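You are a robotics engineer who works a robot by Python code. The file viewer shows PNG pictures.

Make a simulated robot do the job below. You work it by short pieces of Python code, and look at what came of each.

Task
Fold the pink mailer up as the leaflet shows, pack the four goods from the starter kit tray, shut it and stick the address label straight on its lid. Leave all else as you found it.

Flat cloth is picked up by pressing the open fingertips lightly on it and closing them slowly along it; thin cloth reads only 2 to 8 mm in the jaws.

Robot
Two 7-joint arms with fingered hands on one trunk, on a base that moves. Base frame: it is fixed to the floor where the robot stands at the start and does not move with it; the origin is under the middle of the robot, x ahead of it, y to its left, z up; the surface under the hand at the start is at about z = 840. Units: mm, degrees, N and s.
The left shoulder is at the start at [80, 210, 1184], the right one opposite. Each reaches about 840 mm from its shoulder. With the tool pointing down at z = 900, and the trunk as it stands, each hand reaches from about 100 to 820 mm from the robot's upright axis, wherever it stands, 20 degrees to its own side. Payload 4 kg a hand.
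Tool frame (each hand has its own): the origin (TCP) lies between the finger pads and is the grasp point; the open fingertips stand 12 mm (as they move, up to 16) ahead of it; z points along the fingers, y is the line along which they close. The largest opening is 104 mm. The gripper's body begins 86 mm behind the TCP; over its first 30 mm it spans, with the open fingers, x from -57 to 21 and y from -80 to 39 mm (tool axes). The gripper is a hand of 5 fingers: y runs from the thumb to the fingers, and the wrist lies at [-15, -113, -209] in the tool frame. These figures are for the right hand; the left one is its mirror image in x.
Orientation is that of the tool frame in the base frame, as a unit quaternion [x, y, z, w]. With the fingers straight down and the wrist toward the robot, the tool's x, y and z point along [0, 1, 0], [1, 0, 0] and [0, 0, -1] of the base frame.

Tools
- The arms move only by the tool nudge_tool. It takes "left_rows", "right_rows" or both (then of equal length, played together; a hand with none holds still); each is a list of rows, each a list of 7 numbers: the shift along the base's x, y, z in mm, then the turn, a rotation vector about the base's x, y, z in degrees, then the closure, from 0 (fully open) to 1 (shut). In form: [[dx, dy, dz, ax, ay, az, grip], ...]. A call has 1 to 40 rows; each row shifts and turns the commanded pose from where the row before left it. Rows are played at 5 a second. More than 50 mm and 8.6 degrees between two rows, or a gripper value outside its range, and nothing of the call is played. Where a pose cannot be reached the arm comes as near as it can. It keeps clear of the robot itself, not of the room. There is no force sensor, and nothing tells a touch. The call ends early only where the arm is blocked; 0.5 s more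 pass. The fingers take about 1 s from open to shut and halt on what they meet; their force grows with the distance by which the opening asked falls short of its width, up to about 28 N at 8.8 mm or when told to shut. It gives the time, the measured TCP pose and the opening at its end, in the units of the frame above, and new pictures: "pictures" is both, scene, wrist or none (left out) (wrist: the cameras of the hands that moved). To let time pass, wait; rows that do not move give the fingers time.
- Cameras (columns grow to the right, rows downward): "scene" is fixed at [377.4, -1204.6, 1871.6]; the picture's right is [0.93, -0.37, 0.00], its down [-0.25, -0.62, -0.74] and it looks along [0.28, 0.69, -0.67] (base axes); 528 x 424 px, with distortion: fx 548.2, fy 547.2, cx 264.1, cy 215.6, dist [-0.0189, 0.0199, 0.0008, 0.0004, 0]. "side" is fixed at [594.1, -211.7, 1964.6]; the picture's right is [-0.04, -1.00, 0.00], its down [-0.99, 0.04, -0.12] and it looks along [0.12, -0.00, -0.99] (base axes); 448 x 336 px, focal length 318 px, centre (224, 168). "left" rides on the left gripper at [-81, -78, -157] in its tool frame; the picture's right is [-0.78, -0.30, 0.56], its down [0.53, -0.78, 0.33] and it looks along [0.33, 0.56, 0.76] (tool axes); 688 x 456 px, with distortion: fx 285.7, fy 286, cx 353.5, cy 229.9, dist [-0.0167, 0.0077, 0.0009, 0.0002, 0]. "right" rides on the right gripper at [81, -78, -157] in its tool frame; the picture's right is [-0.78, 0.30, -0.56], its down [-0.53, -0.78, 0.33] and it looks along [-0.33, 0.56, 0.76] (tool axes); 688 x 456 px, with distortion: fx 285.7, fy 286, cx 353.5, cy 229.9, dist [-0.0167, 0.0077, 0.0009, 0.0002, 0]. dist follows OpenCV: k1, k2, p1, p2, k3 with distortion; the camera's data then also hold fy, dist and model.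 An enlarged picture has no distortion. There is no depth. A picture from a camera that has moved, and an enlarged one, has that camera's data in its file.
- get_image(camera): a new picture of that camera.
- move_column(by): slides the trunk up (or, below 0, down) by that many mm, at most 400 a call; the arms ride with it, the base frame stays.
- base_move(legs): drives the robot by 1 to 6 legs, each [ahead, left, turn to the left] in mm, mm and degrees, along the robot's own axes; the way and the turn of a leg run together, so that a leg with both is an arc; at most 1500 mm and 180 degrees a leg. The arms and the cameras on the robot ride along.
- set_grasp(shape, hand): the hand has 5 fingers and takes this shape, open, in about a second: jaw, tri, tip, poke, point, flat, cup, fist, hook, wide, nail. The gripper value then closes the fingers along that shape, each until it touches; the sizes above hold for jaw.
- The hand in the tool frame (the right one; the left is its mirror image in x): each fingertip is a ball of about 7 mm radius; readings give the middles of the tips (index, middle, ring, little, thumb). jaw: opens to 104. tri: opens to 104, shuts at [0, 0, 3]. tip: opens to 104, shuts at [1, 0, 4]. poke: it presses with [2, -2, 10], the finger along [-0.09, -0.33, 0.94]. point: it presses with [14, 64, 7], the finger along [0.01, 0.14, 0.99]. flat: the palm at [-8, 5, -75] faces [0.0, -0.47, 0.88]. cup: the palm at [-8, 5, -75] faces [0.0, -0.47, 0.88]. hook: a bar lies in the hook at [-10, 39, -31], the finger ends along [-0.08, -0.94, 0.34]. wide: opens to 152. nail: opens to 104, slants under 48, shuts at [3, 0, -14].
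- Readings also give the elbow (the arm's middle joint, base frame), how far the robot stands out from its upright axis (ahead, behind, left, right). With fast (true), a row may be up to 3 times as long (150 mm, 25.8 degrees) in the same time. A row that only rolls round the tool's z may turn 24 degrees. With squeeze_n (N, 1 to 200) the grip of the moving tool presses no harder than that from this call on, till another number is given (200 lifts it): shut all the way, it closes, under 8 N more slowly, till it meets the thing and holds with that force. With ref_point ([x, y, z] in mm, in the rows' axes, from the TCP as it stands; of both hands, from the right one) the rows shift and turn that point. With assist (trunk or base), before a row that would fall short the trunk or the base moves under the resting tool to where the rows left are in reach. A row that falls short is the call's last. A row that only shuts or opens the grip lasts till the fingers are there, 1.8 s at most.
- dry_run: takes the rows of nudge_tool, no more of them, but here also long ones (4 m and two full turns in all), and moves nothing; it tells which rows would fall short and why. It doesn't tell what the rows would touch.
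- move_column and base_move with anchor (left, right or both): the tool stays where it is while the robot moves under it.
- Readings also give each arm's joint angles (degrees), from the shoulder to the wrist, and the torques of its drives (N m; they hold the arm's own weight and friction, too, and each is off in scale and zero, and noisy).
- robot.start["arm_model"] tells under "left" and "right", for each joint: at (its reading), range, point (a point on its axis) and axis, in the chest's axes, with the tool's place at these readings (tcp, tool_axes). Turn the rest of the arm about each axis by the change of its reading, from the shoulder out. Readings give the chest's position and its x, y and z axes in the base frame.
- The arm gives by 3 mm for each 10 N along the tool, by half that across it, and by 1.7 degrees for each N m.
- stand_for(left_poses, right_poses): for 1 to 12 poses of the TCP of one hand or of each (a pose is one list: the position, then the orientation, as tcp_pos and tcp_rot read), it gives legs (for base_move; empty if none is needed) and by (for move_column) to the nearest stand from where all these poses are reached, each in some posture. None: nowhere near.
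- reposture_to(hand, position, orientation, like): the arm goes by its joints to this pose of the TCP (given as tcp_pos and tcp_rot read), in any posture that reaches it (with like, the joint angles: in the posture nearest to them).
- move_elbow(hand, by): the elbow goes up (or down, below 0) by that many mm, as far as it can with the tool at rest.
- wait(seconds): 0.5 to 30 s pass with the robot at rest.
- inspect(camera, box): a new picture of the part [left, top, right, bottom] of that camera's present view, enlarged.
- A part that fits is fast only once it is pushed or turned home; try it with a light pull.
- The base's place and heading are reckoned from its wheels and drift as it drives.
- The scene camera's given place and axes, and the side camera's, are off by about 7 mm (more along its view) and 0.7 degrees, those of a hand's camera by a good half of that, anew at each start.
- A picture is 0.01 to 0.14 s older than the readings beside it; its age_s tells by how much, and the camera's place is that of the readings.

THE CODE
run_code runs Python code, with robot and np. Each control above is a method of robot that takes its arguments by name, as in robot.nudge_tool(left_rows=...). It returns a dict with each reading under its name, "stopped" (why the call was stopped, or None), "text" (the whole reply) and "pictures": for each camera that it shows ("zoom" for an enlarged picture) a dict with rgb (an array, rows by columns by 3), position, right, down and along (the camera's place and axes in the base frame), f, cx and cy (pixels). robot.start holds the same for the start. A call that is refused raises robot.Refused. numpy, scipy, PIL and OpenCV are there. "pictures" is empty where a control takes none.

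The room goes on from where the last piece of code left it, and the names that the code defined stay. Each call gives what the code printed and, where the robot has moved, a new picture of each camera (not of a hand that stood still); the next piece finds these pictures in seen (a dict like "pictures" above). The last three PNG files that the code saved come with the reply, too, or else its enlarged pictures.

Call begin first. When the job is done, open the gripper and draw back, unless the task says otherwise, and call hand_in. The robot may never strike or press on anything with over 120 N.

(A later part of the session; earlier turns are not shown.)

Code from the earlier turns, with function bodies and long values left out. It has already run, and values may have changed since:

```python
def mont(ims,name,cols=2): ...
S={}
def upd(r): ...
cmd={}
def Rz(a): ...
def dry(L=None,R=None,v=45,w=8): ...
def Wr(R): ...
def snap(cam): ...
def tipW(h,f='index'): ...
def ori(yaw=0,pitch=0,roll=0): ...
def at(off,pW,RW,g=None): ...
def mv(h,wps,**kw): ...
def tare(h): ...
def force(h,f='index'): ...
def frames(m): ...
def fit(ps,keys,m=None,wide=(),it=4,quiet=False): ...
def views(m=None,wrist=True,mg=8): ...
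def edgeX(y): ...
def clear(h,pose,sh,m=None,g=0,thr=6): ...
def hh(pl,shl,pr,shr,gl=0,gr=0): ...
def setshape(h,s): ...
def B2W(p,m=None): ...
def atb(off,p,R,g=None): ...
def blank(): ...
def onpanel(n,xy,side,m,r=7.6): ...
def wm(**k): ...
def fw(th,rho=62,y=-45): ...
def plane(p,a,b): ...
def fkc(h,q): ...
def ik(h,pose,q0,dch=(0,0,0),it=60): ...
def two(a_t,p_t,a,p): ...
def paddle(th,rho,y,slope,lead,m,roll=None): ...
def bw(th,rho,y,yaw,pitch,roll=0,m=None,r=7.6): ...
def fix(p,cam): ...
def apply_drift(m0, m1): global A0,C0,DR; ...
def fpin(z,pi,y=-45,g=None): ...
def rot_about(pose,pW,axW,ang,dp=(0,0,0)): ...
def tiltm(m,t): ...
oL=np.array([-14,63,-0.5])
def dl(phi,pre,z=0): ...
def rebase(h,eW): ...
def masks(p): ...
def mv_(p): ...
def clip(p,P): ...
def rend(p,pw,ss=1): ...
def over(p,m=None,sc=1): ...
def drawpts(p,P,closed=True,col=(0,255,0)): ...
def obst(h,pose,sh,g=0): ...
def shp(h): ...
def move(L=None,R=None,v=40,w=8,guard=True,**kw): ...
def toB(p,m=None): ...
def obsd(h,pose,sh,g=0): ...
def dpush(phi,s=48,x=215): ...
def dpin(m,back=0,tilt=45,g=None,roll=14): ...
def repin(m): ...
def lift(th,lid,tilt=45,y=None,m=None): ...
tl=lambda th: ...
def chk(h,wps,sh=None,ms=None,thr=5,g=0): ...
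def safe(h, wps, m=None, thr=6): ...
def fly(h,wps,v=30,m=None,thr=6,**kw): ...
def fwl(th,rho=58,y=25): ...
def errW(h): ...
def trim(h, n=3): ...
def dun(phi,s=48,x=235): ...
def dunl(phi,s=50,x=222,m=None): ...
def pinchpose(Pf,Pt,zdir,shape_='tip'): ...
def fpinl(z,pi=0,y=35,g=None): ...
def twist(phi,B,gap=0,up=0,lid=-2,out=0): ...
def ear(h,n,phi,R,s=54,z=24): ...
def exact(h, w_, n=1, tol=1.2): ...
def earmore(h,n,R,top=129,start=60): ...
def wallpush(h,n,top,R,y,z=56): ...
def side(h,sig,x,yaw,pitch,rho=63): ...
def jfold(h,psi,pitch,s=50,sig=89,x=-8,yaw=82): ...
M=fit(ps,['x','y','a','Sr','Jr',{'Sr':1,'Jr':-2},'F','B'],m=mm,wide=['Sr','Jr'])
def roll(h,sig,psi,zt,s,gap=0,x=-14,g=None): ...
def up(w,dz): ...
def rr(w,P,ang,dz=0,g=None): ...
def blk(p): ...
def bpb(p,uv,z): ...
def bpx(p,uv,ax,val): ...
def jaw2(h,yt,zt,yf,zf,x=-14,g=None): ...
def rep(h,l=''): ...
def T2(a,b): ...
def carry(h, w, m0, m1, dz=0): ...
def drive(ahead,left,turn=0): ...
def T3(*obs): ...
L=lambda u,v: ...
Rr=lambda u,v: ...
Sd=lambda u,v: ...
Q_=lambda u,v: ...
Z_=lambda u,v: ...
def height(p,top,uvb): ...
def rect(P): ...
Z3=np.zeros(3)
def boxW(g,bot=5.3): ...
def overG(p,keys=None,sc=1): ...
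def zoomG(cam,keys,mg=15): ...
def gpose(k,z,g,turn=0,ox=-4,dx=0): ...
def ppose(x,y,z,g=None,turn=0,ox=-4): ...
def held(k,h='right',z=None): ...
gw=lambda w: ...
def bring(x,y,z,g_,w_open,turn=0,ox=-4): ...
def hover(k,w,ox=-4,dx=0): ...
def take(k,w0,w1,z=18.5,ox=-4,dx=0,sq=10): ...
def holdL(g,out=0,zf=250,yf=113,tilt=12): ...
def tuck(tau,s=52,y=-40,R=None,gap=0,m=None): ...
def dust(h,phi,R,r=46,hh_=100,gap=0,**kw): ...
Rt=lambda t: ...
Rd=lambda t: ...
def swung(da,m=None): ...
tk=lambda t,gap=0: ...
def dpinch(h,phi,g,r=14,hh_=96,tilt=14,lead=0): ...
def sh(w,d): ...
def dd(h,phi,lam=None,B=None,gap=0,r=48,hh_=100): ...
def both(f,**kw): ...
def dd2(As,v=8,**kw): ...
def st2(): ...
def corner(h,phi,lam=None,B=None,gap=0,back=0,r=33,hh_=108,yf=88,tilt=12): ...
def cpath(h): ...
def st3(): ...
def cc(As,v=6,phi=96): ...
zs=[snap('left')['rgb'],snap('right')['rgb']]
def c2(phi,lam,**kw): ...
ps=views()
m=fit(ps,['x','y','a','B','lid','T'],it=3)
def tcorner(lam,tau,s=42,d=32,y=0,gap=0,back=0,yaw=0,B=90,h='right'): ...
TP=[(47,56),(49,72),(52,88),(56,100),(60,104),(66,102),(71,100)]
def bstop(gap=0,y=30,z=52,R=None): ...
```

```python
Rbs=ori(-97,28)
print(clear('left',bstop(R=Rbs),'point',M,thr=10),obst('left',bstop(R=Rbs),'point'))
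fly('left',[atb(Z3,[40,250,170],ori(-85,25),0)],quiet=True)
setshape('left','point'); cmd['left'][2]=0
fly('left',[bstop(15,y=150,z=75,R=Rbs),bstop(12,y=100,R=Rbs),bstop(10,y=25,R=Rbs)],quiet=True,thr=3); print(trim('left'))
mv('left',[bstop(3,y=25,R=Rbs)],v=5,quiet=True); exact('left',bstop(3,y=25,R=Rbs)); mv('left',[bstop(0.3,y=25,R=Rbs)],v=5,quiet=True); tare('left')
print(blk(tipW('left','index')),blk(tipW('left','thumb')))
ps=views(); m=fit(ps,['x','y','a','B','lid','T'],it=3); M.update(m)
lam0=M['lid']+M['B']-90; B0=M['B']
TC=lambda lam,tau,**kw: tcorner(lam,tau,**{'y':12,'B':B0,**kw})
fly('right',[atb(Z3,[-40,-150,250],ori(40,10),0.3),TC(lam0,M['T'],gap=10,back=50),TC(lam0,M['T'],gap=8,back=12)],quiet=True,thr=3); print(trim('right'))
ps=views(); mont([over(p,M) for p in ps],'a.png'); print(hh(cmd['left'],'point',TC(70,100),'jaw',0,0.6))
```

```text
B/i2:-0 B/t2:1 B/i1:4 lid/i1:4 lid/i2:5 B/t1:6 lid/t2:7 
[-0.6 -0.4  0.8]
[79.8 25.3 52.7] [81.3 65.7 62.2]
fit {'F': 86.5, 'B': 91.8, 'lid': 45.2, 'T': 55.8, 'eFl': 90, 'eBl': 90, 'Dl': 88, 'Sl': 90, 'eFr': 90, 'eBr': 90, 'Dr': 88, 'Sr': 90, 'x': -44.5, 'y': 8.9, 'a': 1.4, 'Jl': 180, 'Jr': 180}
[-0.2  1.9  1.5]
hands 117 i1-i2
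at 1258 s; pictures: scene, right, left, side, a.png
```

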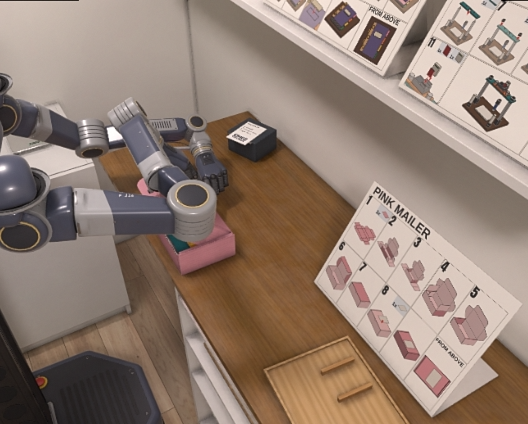

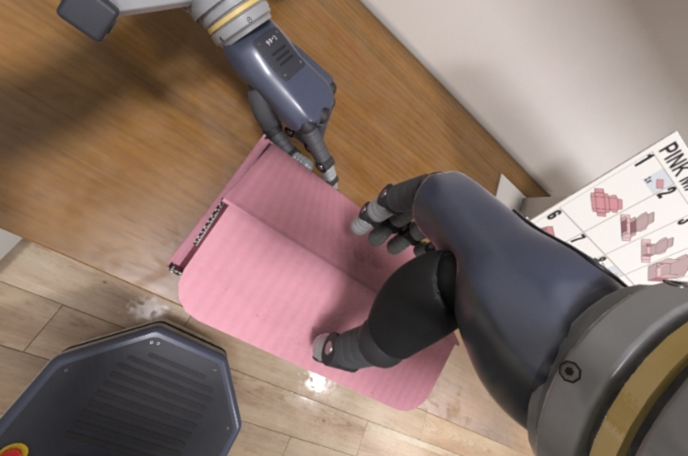

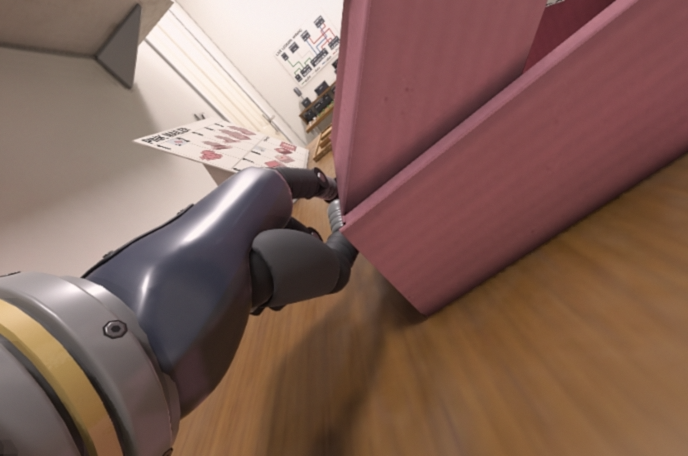

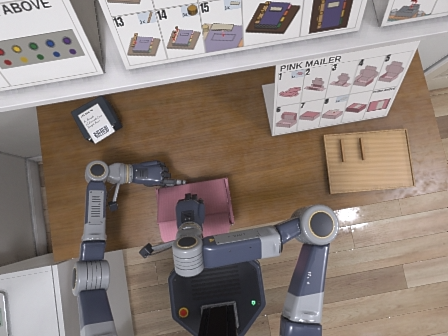

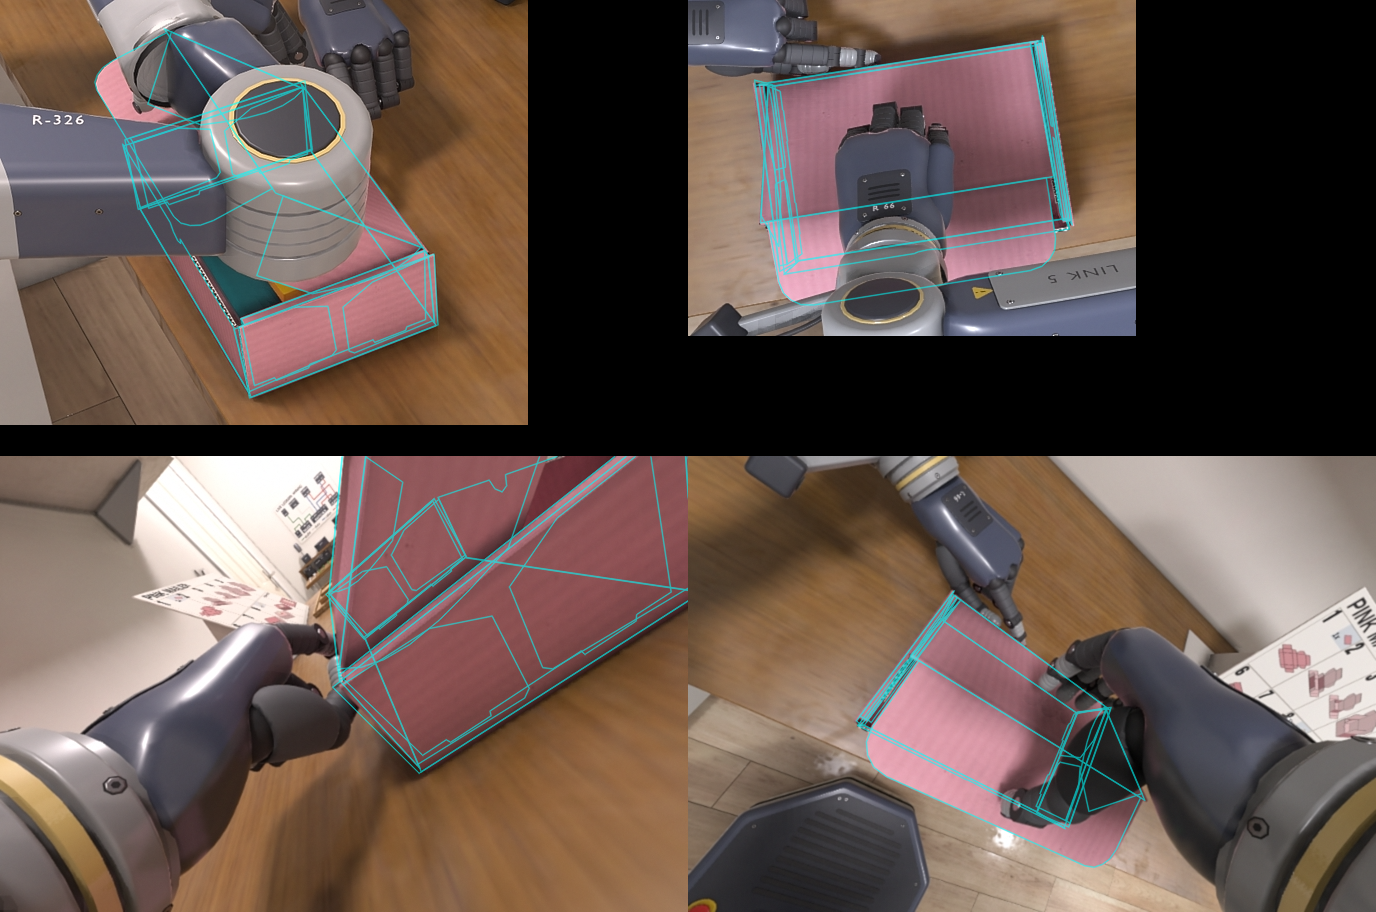

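```python
TC=lambda lam,tau,**kw: tcorner(lam,tau,**{'y':28,'B':B0,**kw})
mv('right',[TC(lam0,M['T'],gap=6,back=8)],v=10,quiet=True); exact('right',TC(lam0,M['T'],gap=6,back=8)); tare('right')
mv('right',[TC(lam0,M['T']),TC(48,70),TC(50,85),TC(52,97)],v=6,w=3,quiet=True)
def st4(): print('R',np.round(errW('right'),1),'th',blk(tipW('right','thumb')),'ix',blk(tipW('right','index')),S['right_width'],'| L',np.round(errW('left'),1),blk(tipW('left','index')),force('left'))
st4()
ps=views(); m=fit(ps,['x','y','a','B','lid','T'],m=wm(lid=50,T=90),it=4)
mont([over(p,m) for p in ps],'a.png'); print('tip',Rz(-m['a']).apply(onpanel('T',(362.3,0),-1,m,0.9)-[m['x'],m['y'],0]))
```

```text
R [-2.1  1.4 -0. ] th [-75.8  28.  132.1] ix [-15.   34.8 149.1] 49.1 | L [0. 1. 0.] [82.8 26.9 51.5] [ 3.1 -0.7 -0.8]
fit {'F': 86.5, 'B': 91.8, 'lid': 55.5, 'T': 80, 'eFl': 90, 'eBl': 90, 'Dl': 88, 'Sl': 90, 'eFr': 90, 'eBr': 90, 'Dr': 88, 'Sr': 90, 'x': -42.5, 'y': 9.9, 'a': 1.7, 'Jl': 180, 'Jr': 180}
tip [-9.63668264e+01  1.34471491e-15  1.04247376e+02]
at 1263 s; pictures: scene, right, left, side, a.png
```

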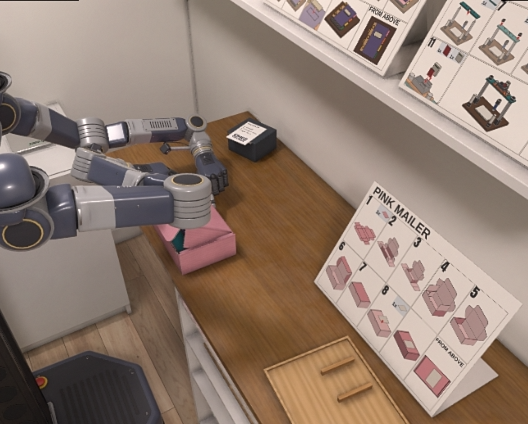

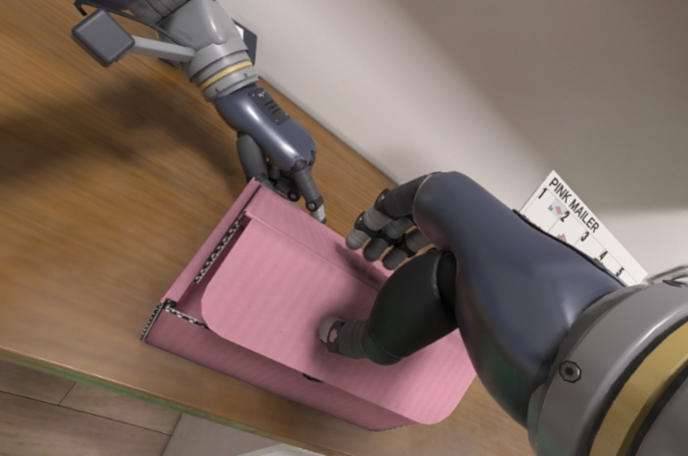

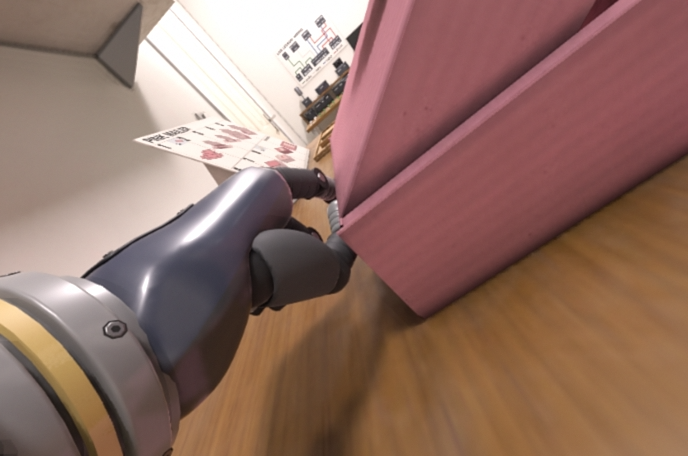

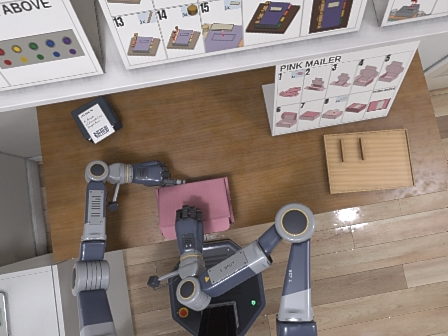

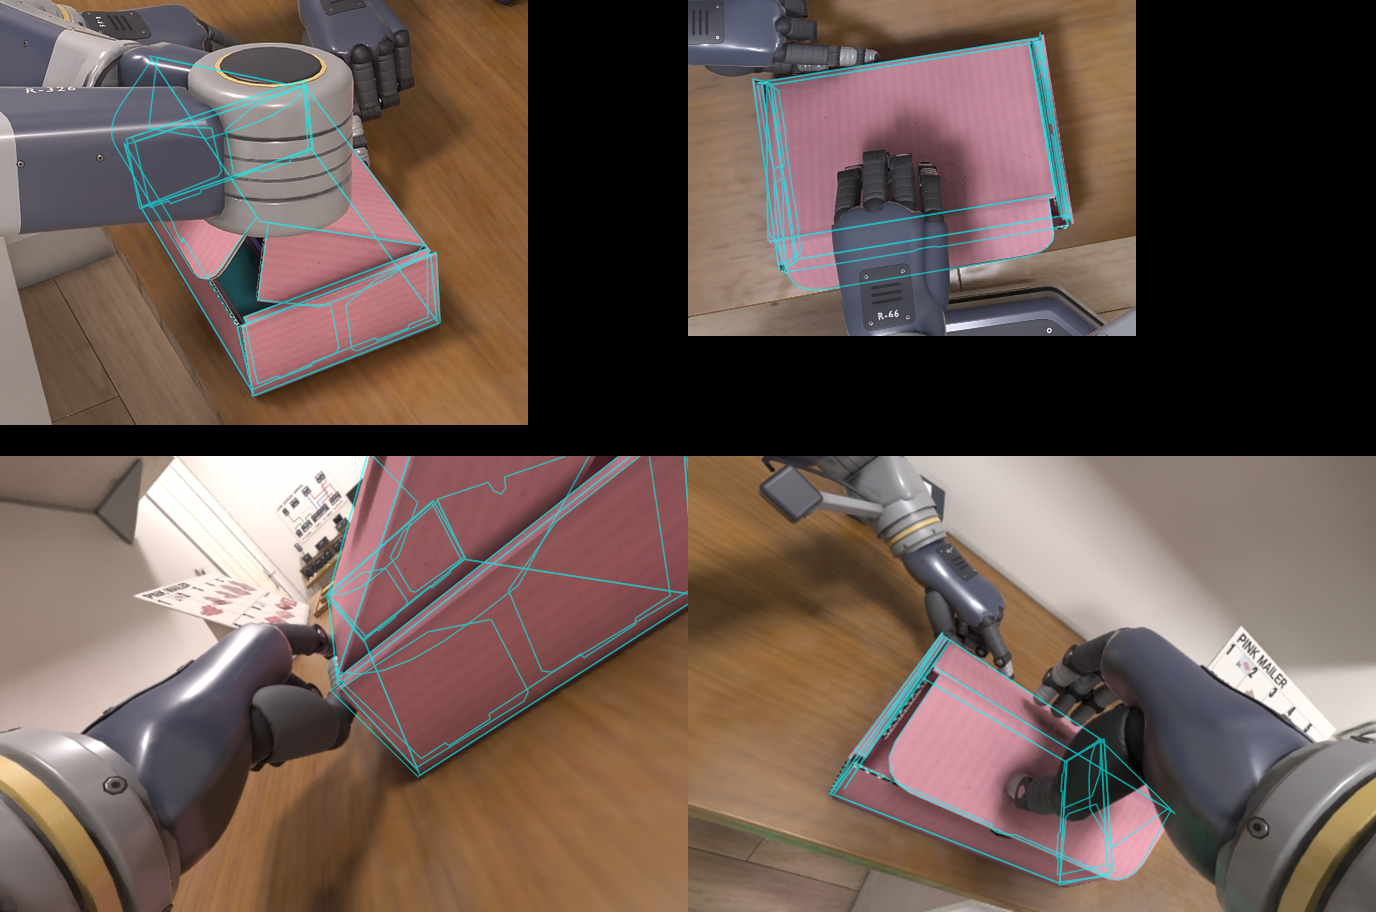

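```python
def tipT(m): return np.round(Rz(-m['a']).apply(onpanel('T',(362.3,0),-1,m,0.9)-[m['x'],m['y'],0])[[0,2]],1)
zs=[]
for d in ([6,0,-3],[5,0,-3]):
    mv('right',[sh(cmd['right'],d)],v=3,quiet=True); st4()
    ps=views(); m=fit(ps,['x','y','a','B','lid','T'],m={**m,'T':m['T']+8},it=4); print('tip',tipT(m))
    zs+=[over(ps[0],m),over(ps[3],m)]
mont(zs,'a.png')
```

```text
right err [-3.3  0.4 -0.1] [0.1 0.6 0.2] w 46.0 J [   6   81 -105  116   24 -101  110] elz 1190
R [-3.3  0.7 -0.1] th [-69.2  28.9 128.8] ix [-10.2  34.1 146. ] 46.0 | L [0.4 1.  0.9] [82.2 25.9 52.9] [ 4.2 -0.5 -1.3]
fit {'F': 86.5, 'B': 90.5, 'lid': 55.5, 'T': 96.0, 'eFl': 90, 'eBl': 90, 'Dl': 88, 'Sl': 90, 'eFr': 90, 'eBr': 90, 'Dr': 88, 'Sr': 90, 'x': -43.0, 'y': 9.4, 'a': 1.6, 'Jl': 180, 'Jr': 180}
tip [-79.2  96.8]
right err [-2.2  2.3  0.6] [0.1 0.6 0.2] w 46.5 J [   7   80 -105  115   24 -100  109] elz 1189
R [-2.   2.5  0.6] th [-61.2  30.5 127.2] ix [ -3.9  35.9 143.7] 46.5 | L [0.4 1.2 1.3] [82.4 26.1 53.4] [ 4.4 -0.4 -0.9]
fit {'F': 86.5, 'B': 90.5, 'lid': 55.0, 'T': 104.2, 'eFl': 90, 'eBl': 90, 'Dl': 88, 'Sl': 90, 'eFr': 90, 'eBr': 90, 'Dr': 88, 'Sr': 90, 'x': -43.0, 'y': 8.9, 'a': 1.6, 'Jl': 180, 'Jr': 180}
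tip [-70.2  94.1]
at 1265 s; pictures: scene, right, left, side, a.png
```

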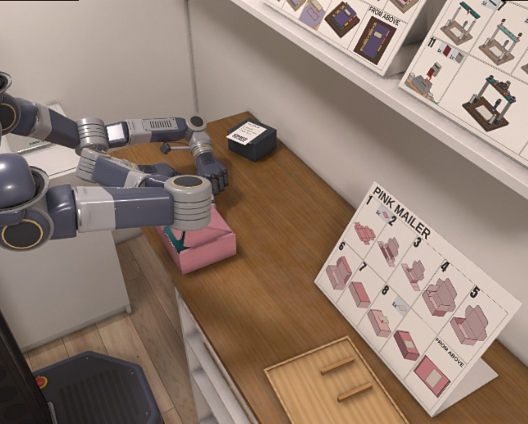

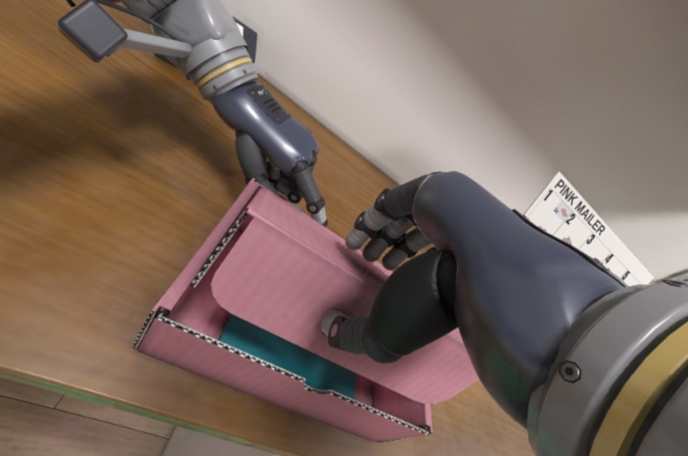

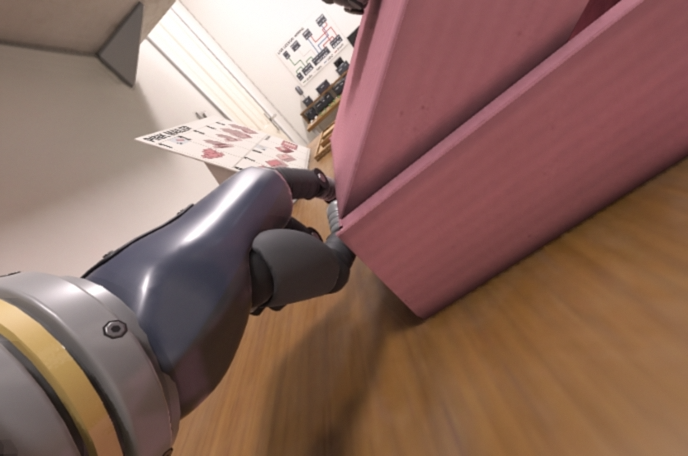

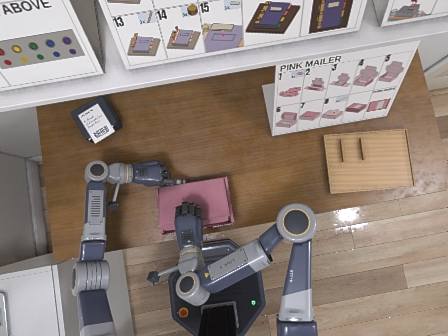

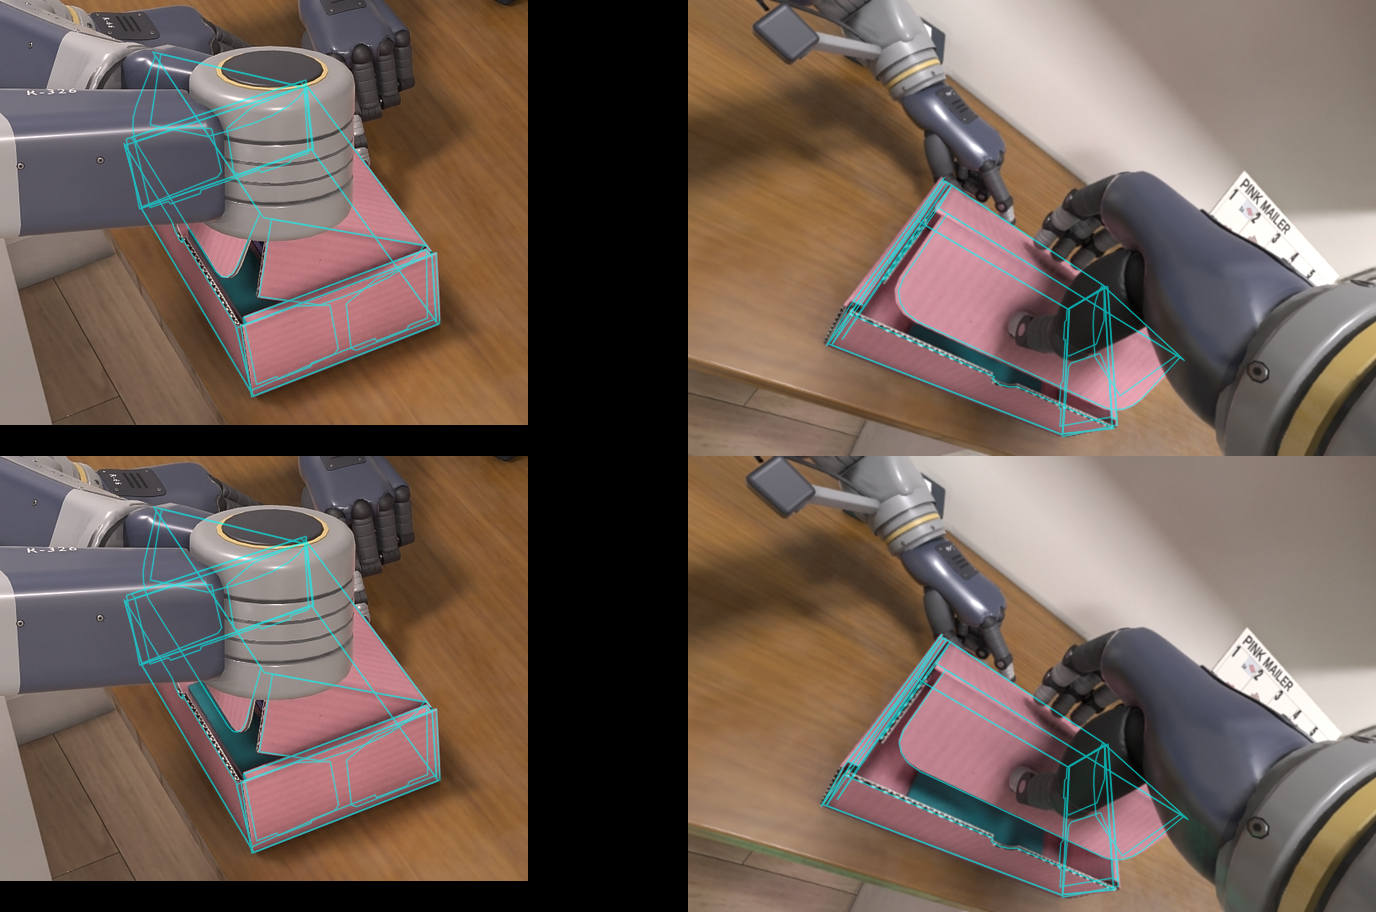

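```python
import inspect as _i
ps=views(m)
mont([p['rgb'] for p in ps],'a.png') if False else None
st4()
print(S['right_joint angles'] if 'right_joint angles' in S else S.keys())
print(cmd['right'])
```

```text
R [-2.   2.5  0.6] th [-61.2  30.5 127.2] ix [ -3.9  35.9 143.7] 46.5 | L [0.4 1.2 1.3] [82.4 26.1 53.4] [ 4.4 -0.4 -0.9]
[6.7, 80.4, -105.0, 115.4, 23.8, -100.0, 109.3]
[array([ 561.51381721, -104.27359776,  980.12571159]), Rotation.from_matrix(array([[-0.11779738,  0.94654728,  0.30028656],
                            [ 0.99303765,  0.11228254,  0.03562098],
                            [ 0.        ,  0.30239192, -0.95318368]])), 0.5574450801852915]
at 1265 s; pictures: 2154_zoom.png, 2155_zoom.png
```

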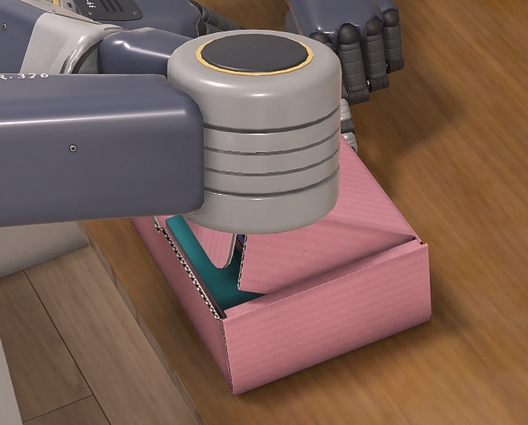

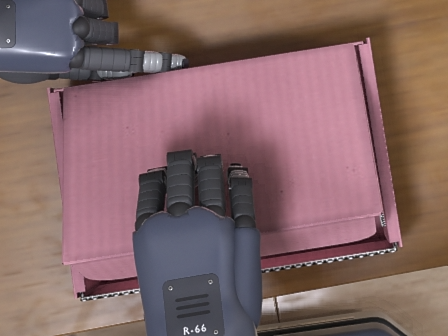

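```python
mont([over(p,m) for p in ps],'a.png')
print(tipT(m), m)
```

```text
[-70.2  94.1] {'F': 86.5, 'B': 90.5, 'lid': 55.0, 'T': 104.25, 'eFl': 90, 'eBl': 90, 'Dl': 88, 'Sl': 90, 'eFr': 90, 'eBr': 90, 'Dr': 88, 'Sr': 90, 'x': -43.0, 'y': 8.95, 'a': 1.55, 'z': 0.0, 'rx': 0.0, 'ry': 0.0, 'Jl': 180, 'Jr': 180}
at 1265 s; pictures: a.png
```

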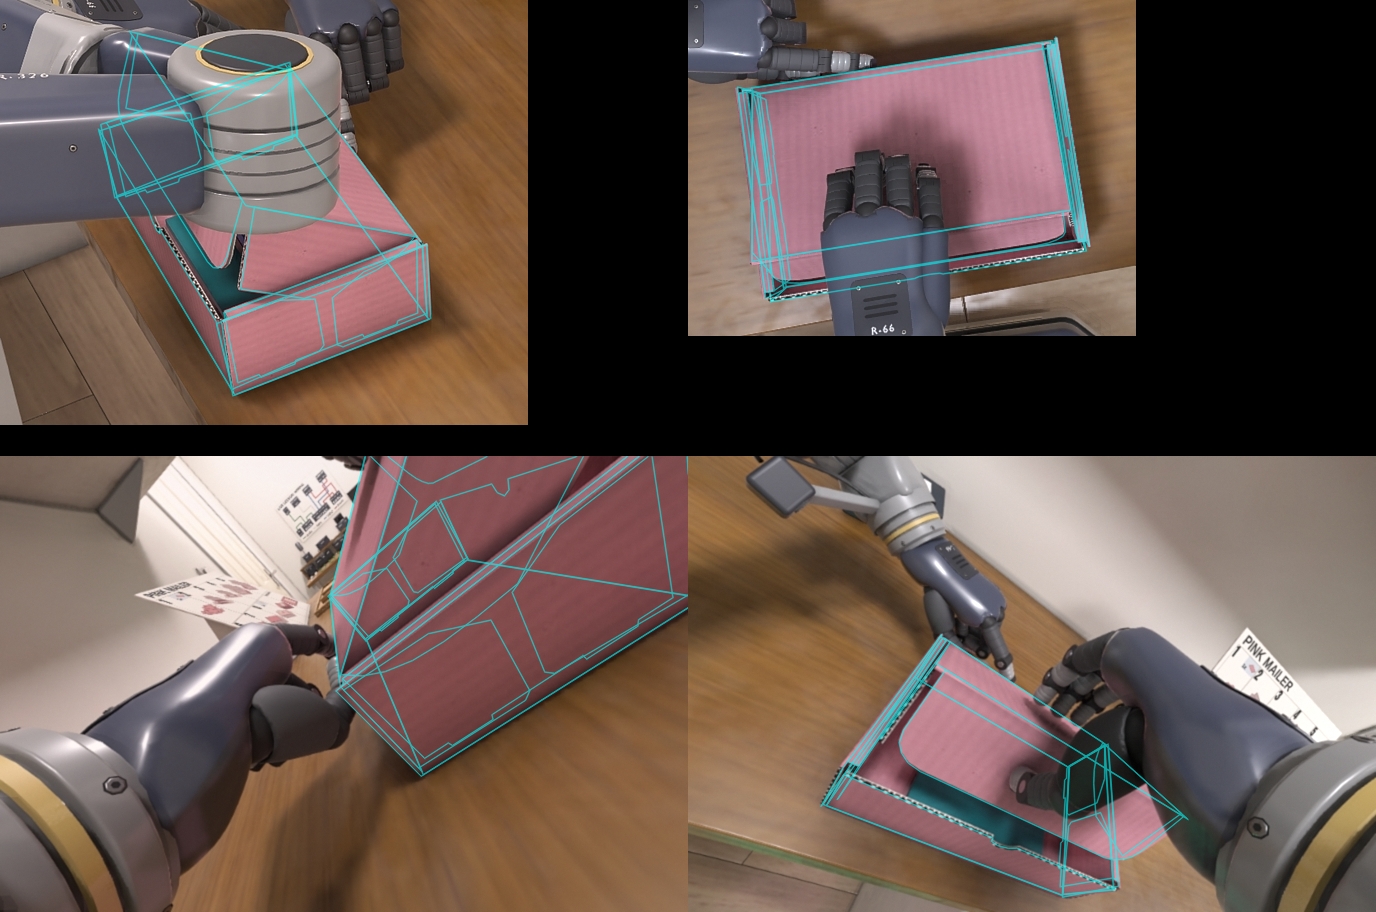

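```python
def toBox(p,m): return Rz(-m['a']).apply(np.array(p)-[m['x'],m['y'],0])
th=tipW('right','thumb'); print('thumb in box',toBox(th,m),'ix',toBox(tipW('right','index'),m),'mid',toBox(tipW('right','middle'),m))
Rr,t=frames(m)['T']; print('thumb in T frame',Rr.T@(th-t))
s0=(Rr.T@(th-t))
for lid in (55,60,65,68,71,75,80):
    for T in (104,100,96):
        m2=dict(m,lid=lid,T=T); Rr,t=frames(m2)['T']
        print(lid,T,np.round(toBox(Rr@s0+t,m)[[0,2]],1),tipT(m2),end=' | ')
    print()
```

```text
thumb in box [-62.65338597  30.68443755 127.17264326] ix [ -5.28156626  35.9293744  143.72996613] mid [ -4.98055474  20.03163627 143.03619782]
thumb in T frame [328.64201395  30.68443755  -5.22151786]
55 104 [-62.8 127.2] [-70.5  94.2] | 55 100 [-64.8 128.5] [-74.8  96. ] | 55 96 [-66.7 129.8] [-78.9  98.2] | 
60 104 [-67. 115.] [-71.8  81.5] | 60 100 [-69.1 116.1] [-76.2  82.9] | 60 96 [-71.1 117.3] [-80.5  84.7] | 
65 104 [-70.1 102.5] [-72.   68.6] | 65 100 [-72.3 103.4] [-76.5  69.7] | 65 96 [-74.4 104.4] [-81.   71.1] | 
68 104 [-71.4  94.9] [-71.5  61. ] | 68 100 [-73.6  95.6] [-76.1  61.8] | 68 96 [-75.8  96.5] [-80.6  62.9] | 
71 104 [-72.3  87.2] [-70.7  53.3] | 71 100 [-74.6  87.8] [-75.3  53.9] | 71 96 [-76.8  88.6] [-79.9  54.8] | 
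75 104 [-73.   76.9] [-68.9  43.2] | 75 100 [-75.3  77.4] [-73.6  43.5] | 75 96 [-77.5  78. ] [-78.2  44.1] | 
80 104 [-72.7  64. ] [-65.8  30.8] | 80 100 [-75.1  64.3] [-70.4  30.7] | 80 96 [-77.4  64.7] [-75.1  30.8] |
at 1265 s; pictures: none, as the robot has not moved
```

```python
w1=sh(cmd['right'],[-4.3,0,-12.2]); w2=sh(w1,[-3.3,0,-12.5])
move(R=[w1,w2],v=15)
robot.wait(0.5) if False else None
st4()
ps=views(m); m=fit(ps,['lid','T','x','a','F'],m=dict(m,lid=64),it=3); print(tipT(m))
mont([over(p,m) for p in ps],'a.png')
```

```text
right err [-1.4  1.9  0.9] [0.1 0.6 0.2] w 46.5 J [   6   79 -108  115   22 -100  112] elz 1177
R [-1.2  2.   0.9] th [-68.7  30.6 102.9] ix [-10.7  35.4 119.3] 46.5 | L [0.7 1.2 1.2] [82.7 26.1 53.3] [ 4.2 -0.1 -0.7]
fit {'F': 88.5, 'B': 90.5, 'lid': 66.8, 'T': 107.2, 'eFl': 90, 'eBl': 90, 'Dl': 88, 'Sl': 90, 'eFr': 90, 'eBr': 90, 'Dr': 88, 'Sr': 90, 'x': -42.8, 'y': 8.9, 'a': 1.4, 'Jl': 180, 'Jr': 180}
[-68.   63.6]
at 1266 s; pictures: scene, right, side, a.png
```

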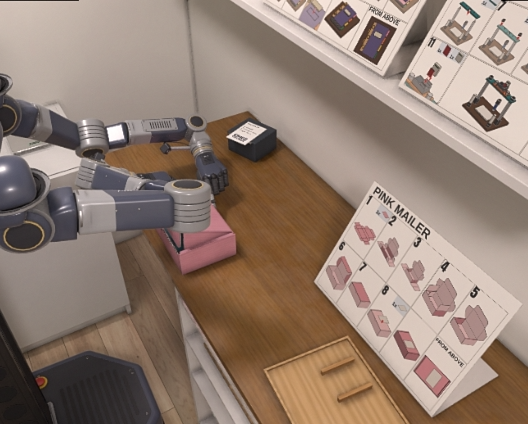

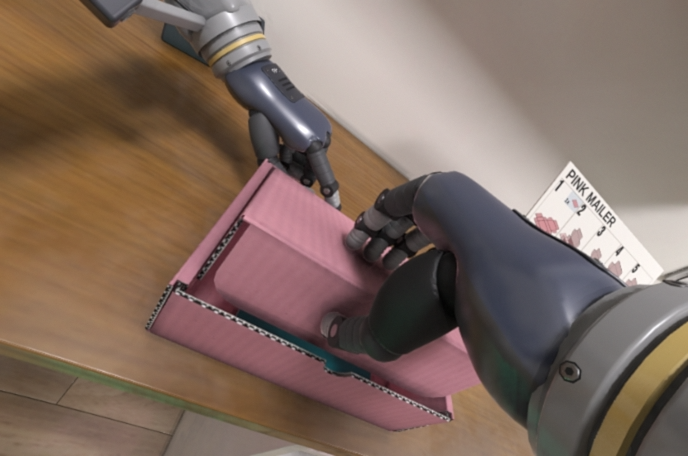

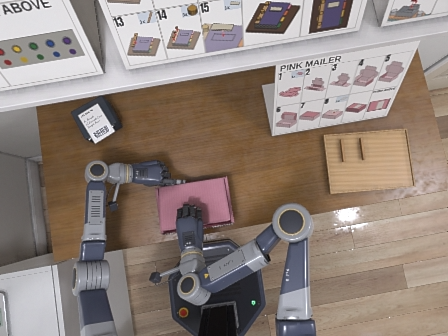

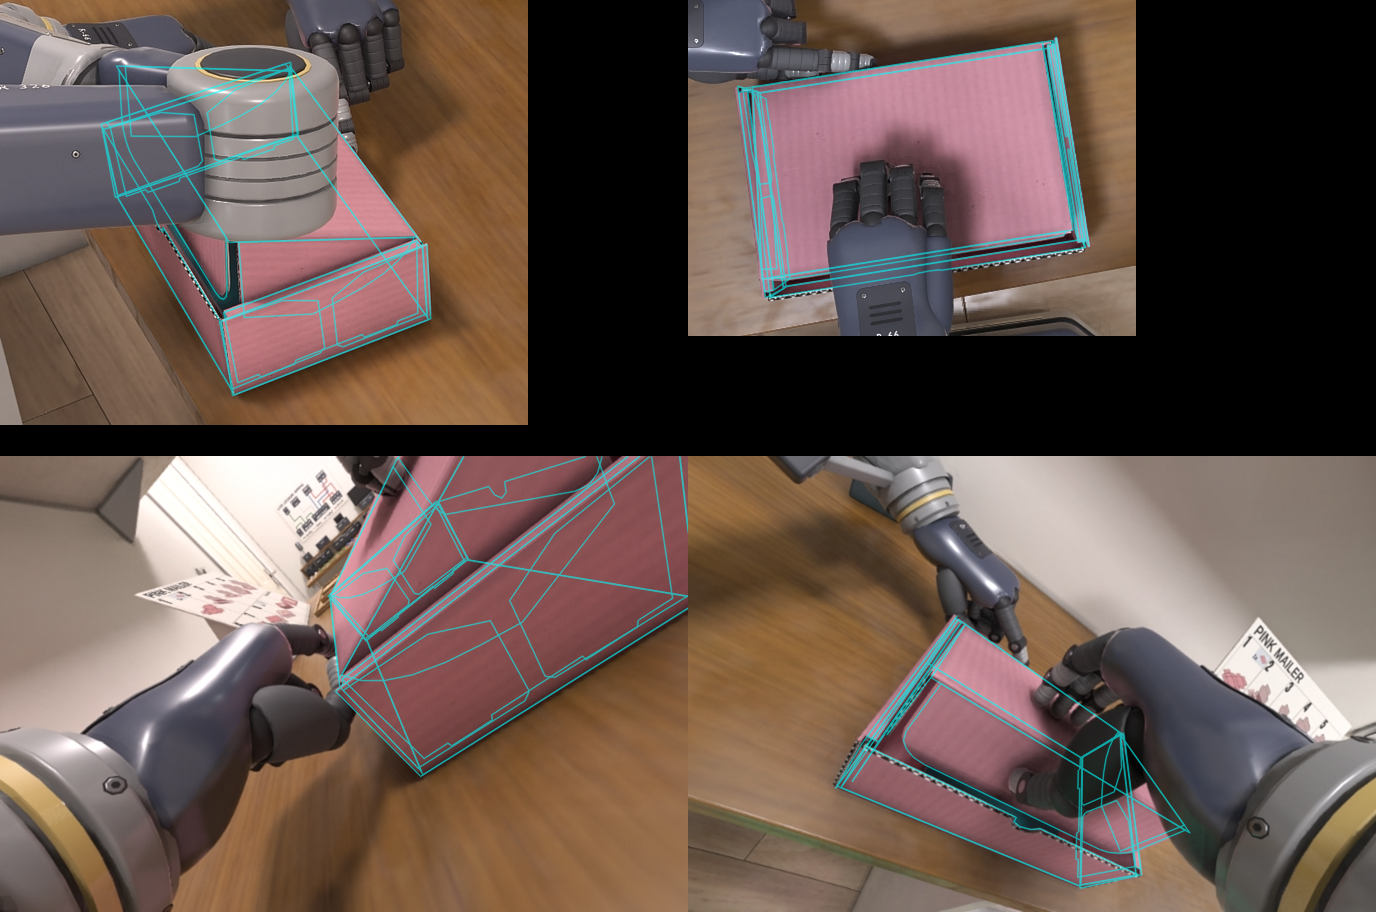

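```python
w1=sh(cmd['right'],[-4.5,0,-6])
move(R=[w1],v=12); st4()
w2=sh(cmd['right'],[-5,0,0]); w2=(w2[0],w2[1],w2[2]-0.10)
move(R=[w2],v=8); upd(robot.wait(0.6)); st4()
ps=views(m); m=fit(ps,['lid','T','x','a','F'],m=dict(m,lid=71,T=95),it=3); print(tipT(m))
mont([over(p,m) for p in ps],'a.png')
```

```text
right err [-0.6  1.7  2.7] [0.1 0.2 0.2] w 47.5 J [   5   78 -110  115   20 -100  113] elz 1175
R [-0.4  1.7  2.7] th [-72.4  30.3  98.5] ix [-12.1  35.7 115.9] 47.5 | L [0.8 1.2 0.9] [82.8 26.  52.9] [ 4.9 -0.8 -1.4]
right err [1.1 1.5 1.7] [ 0.2  0.3 -0. ] w 54.2 J [   5   77 -110  115   20 -101  114] elz 1170
Traceback (most recent call last):
  File "code177", line 5, in <module>
    move(R=[w2],v=8); upd(robot.wait(0.6)); st4()
                          ~~~~~~~~~~^^^^^
TypeError: Robot.__getattr__.<locals>.call() takes 0 positional arguments but 1 was given
at 1267 s; pictures: scene, right, side
```

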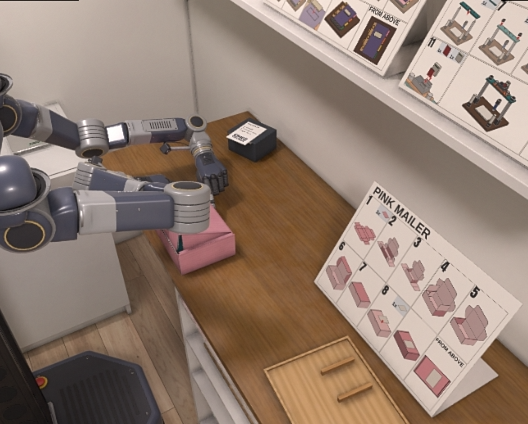

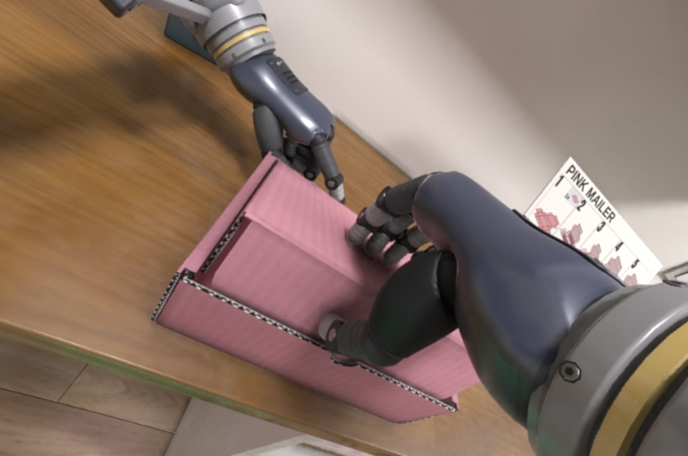

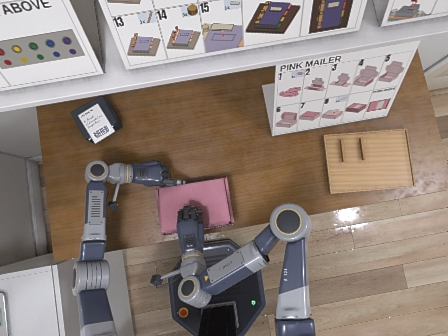

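```python
upd(robot.wait(seconds=0.6)); st4()
ps=views(m); m=fit(ps,['lid','T','x','a','F'],m=dict(m,lid=71,T=95),it=3); print(tipT(m))
mont([over(p,m) for p in ps],'a.png')
```

```text
R [1.2 1.4 1.7] th [-81.2  28.6  95.1] ix [-12.8  36.3 115.6] 57.4 | L [ 0.4  1.4 -0.2] [81.6 26.4 51.9] [ 0.8  0.4 -0.5]
fit {'F': 88.8, 'B': 90.5, 'lid': 68.8, 'T': 98, 'eFl': 90, 'eBl': 90, 'Dl': 88, 'Sl': 90, 'eFr': 90, 'eBr': 90, 'Dr': 88, 'Sr': 90, 'x': -45.2, 'y': 8.9, 'a': 1.4, 'Jl': 180, 'Jr': 180}
[-78.2  60.3]
at 1268 s; pictures: scene, right, side, a.png
```

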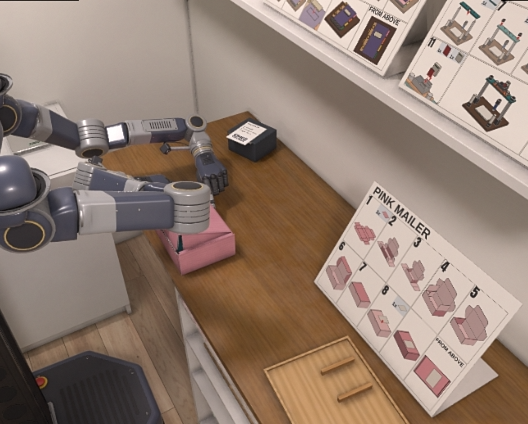

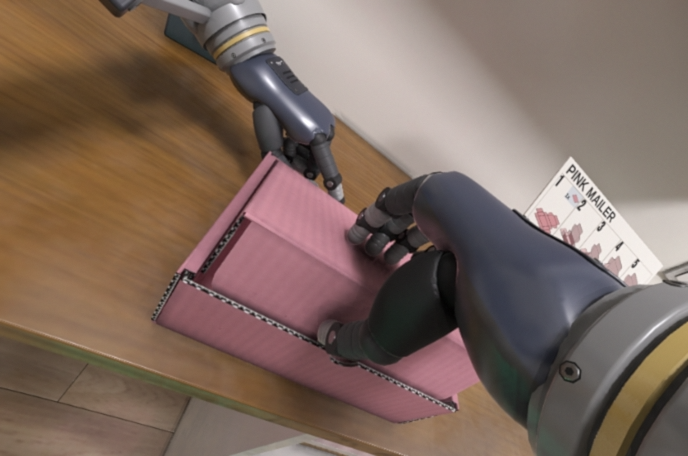

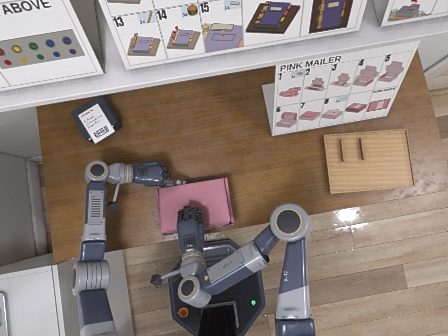

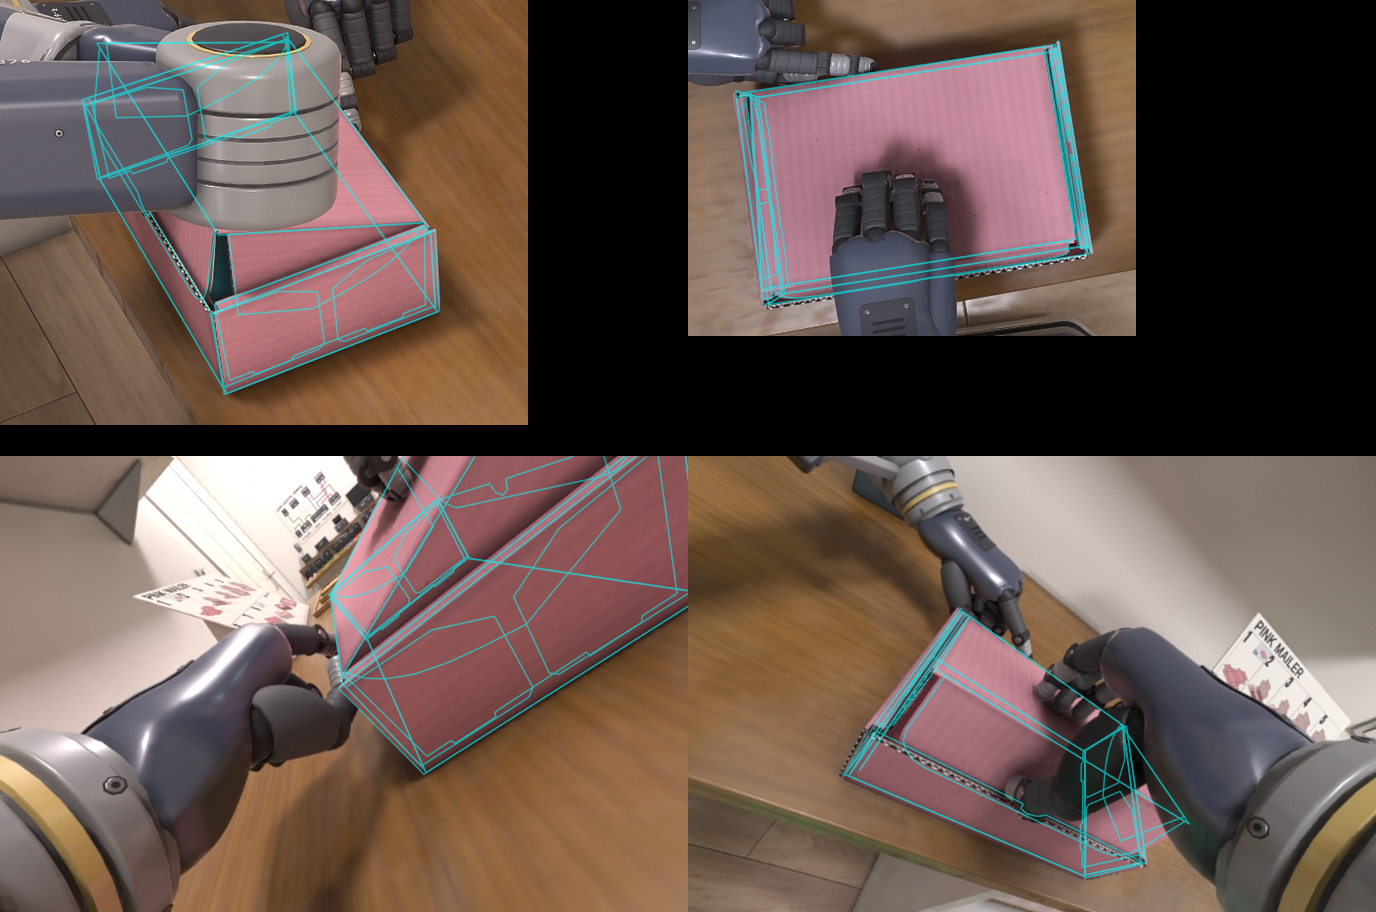

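```python
M.update(x=m['x'],y=m['y'],a=m['a'],B=m['B'])
c=cmd['right']; Rw=Wr(c[1]) if False else None
yv=c[1].apply([0,1,0])
w1=(c[0]-8*yv,c[1],c[2]-0.155)
move(R=[w1],v=6); upd(robot.wait(seconds=0.5)); st4()
ix=blk(tipW('right','index')); r=np.hypot(ix[0]-75,ix[2]-73); a0=np.degrees(np.arctan2(ix[2]-73,75-ix[0])); print(r,a0)
def arcp(a): return np.array([75-r*np.cos(np.radians(a)),0,73+r*np.sin(np.radians(a))])
cA=cmd['right']
move(R=[sh(cA,arcp(a0-d)-arcp(a0)) for d in (3,6,9.5)],v=12); st4()
ps=views(m); m=fit(ps,['lid','T','x','a','F'],m=dict(m,lid=77,T=94),it=3); print(tipT(m))
mont([over(p,m) for p in ps],'a.png')
```

```text
right err [ 0.1  0.2 -0. ] [ 0.1  0.3 -0. ] w 74.8 J [   4   76 -110  116   19 -103  115] elz 1168
R [ 0.6  0.1 -0.1] th [-95.8  27.7  89.4] ix [-11.6  34.4 113.9] 73.9 | L [ 0.4  1.3 -0.2] [83.8 25.8 52.4] [ 0.2 -0.1 -0.3]
95.77249083113584 25.280727600469977
right err [-0.2  0.7  1.8] [ 0.2 -0.1  0.1] w 74.2 J [   4   75 -113  115   17 -103  117] elz 1160
R [-0.2  0.8  1.8] th [-102.    28.2   76.2] ix [-17.9  35.1 101.3] 74.2 | L [ 0.2  1.2 -0.2] [83.9 26.7 50.9] [ 0.2  0.  -0.3]
fit {'F': 89.0, 'B': 90.5, 'lid': 77, 'T': 94.5, 'eFl': 90, 'eBl': 90, 'Dl': 88, 'Sl': 90, 'eFr': 90, 'eBr': 90, 'Dr': 88, 'Sr': 90, 'x': -45.0, 'y': 8.9, 'a': 1.5, 'Jl': 180, 'Jr': 180}
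[-78.8  39. ]
at 1270 s; pictures: scene, right, left, side, a.png
```

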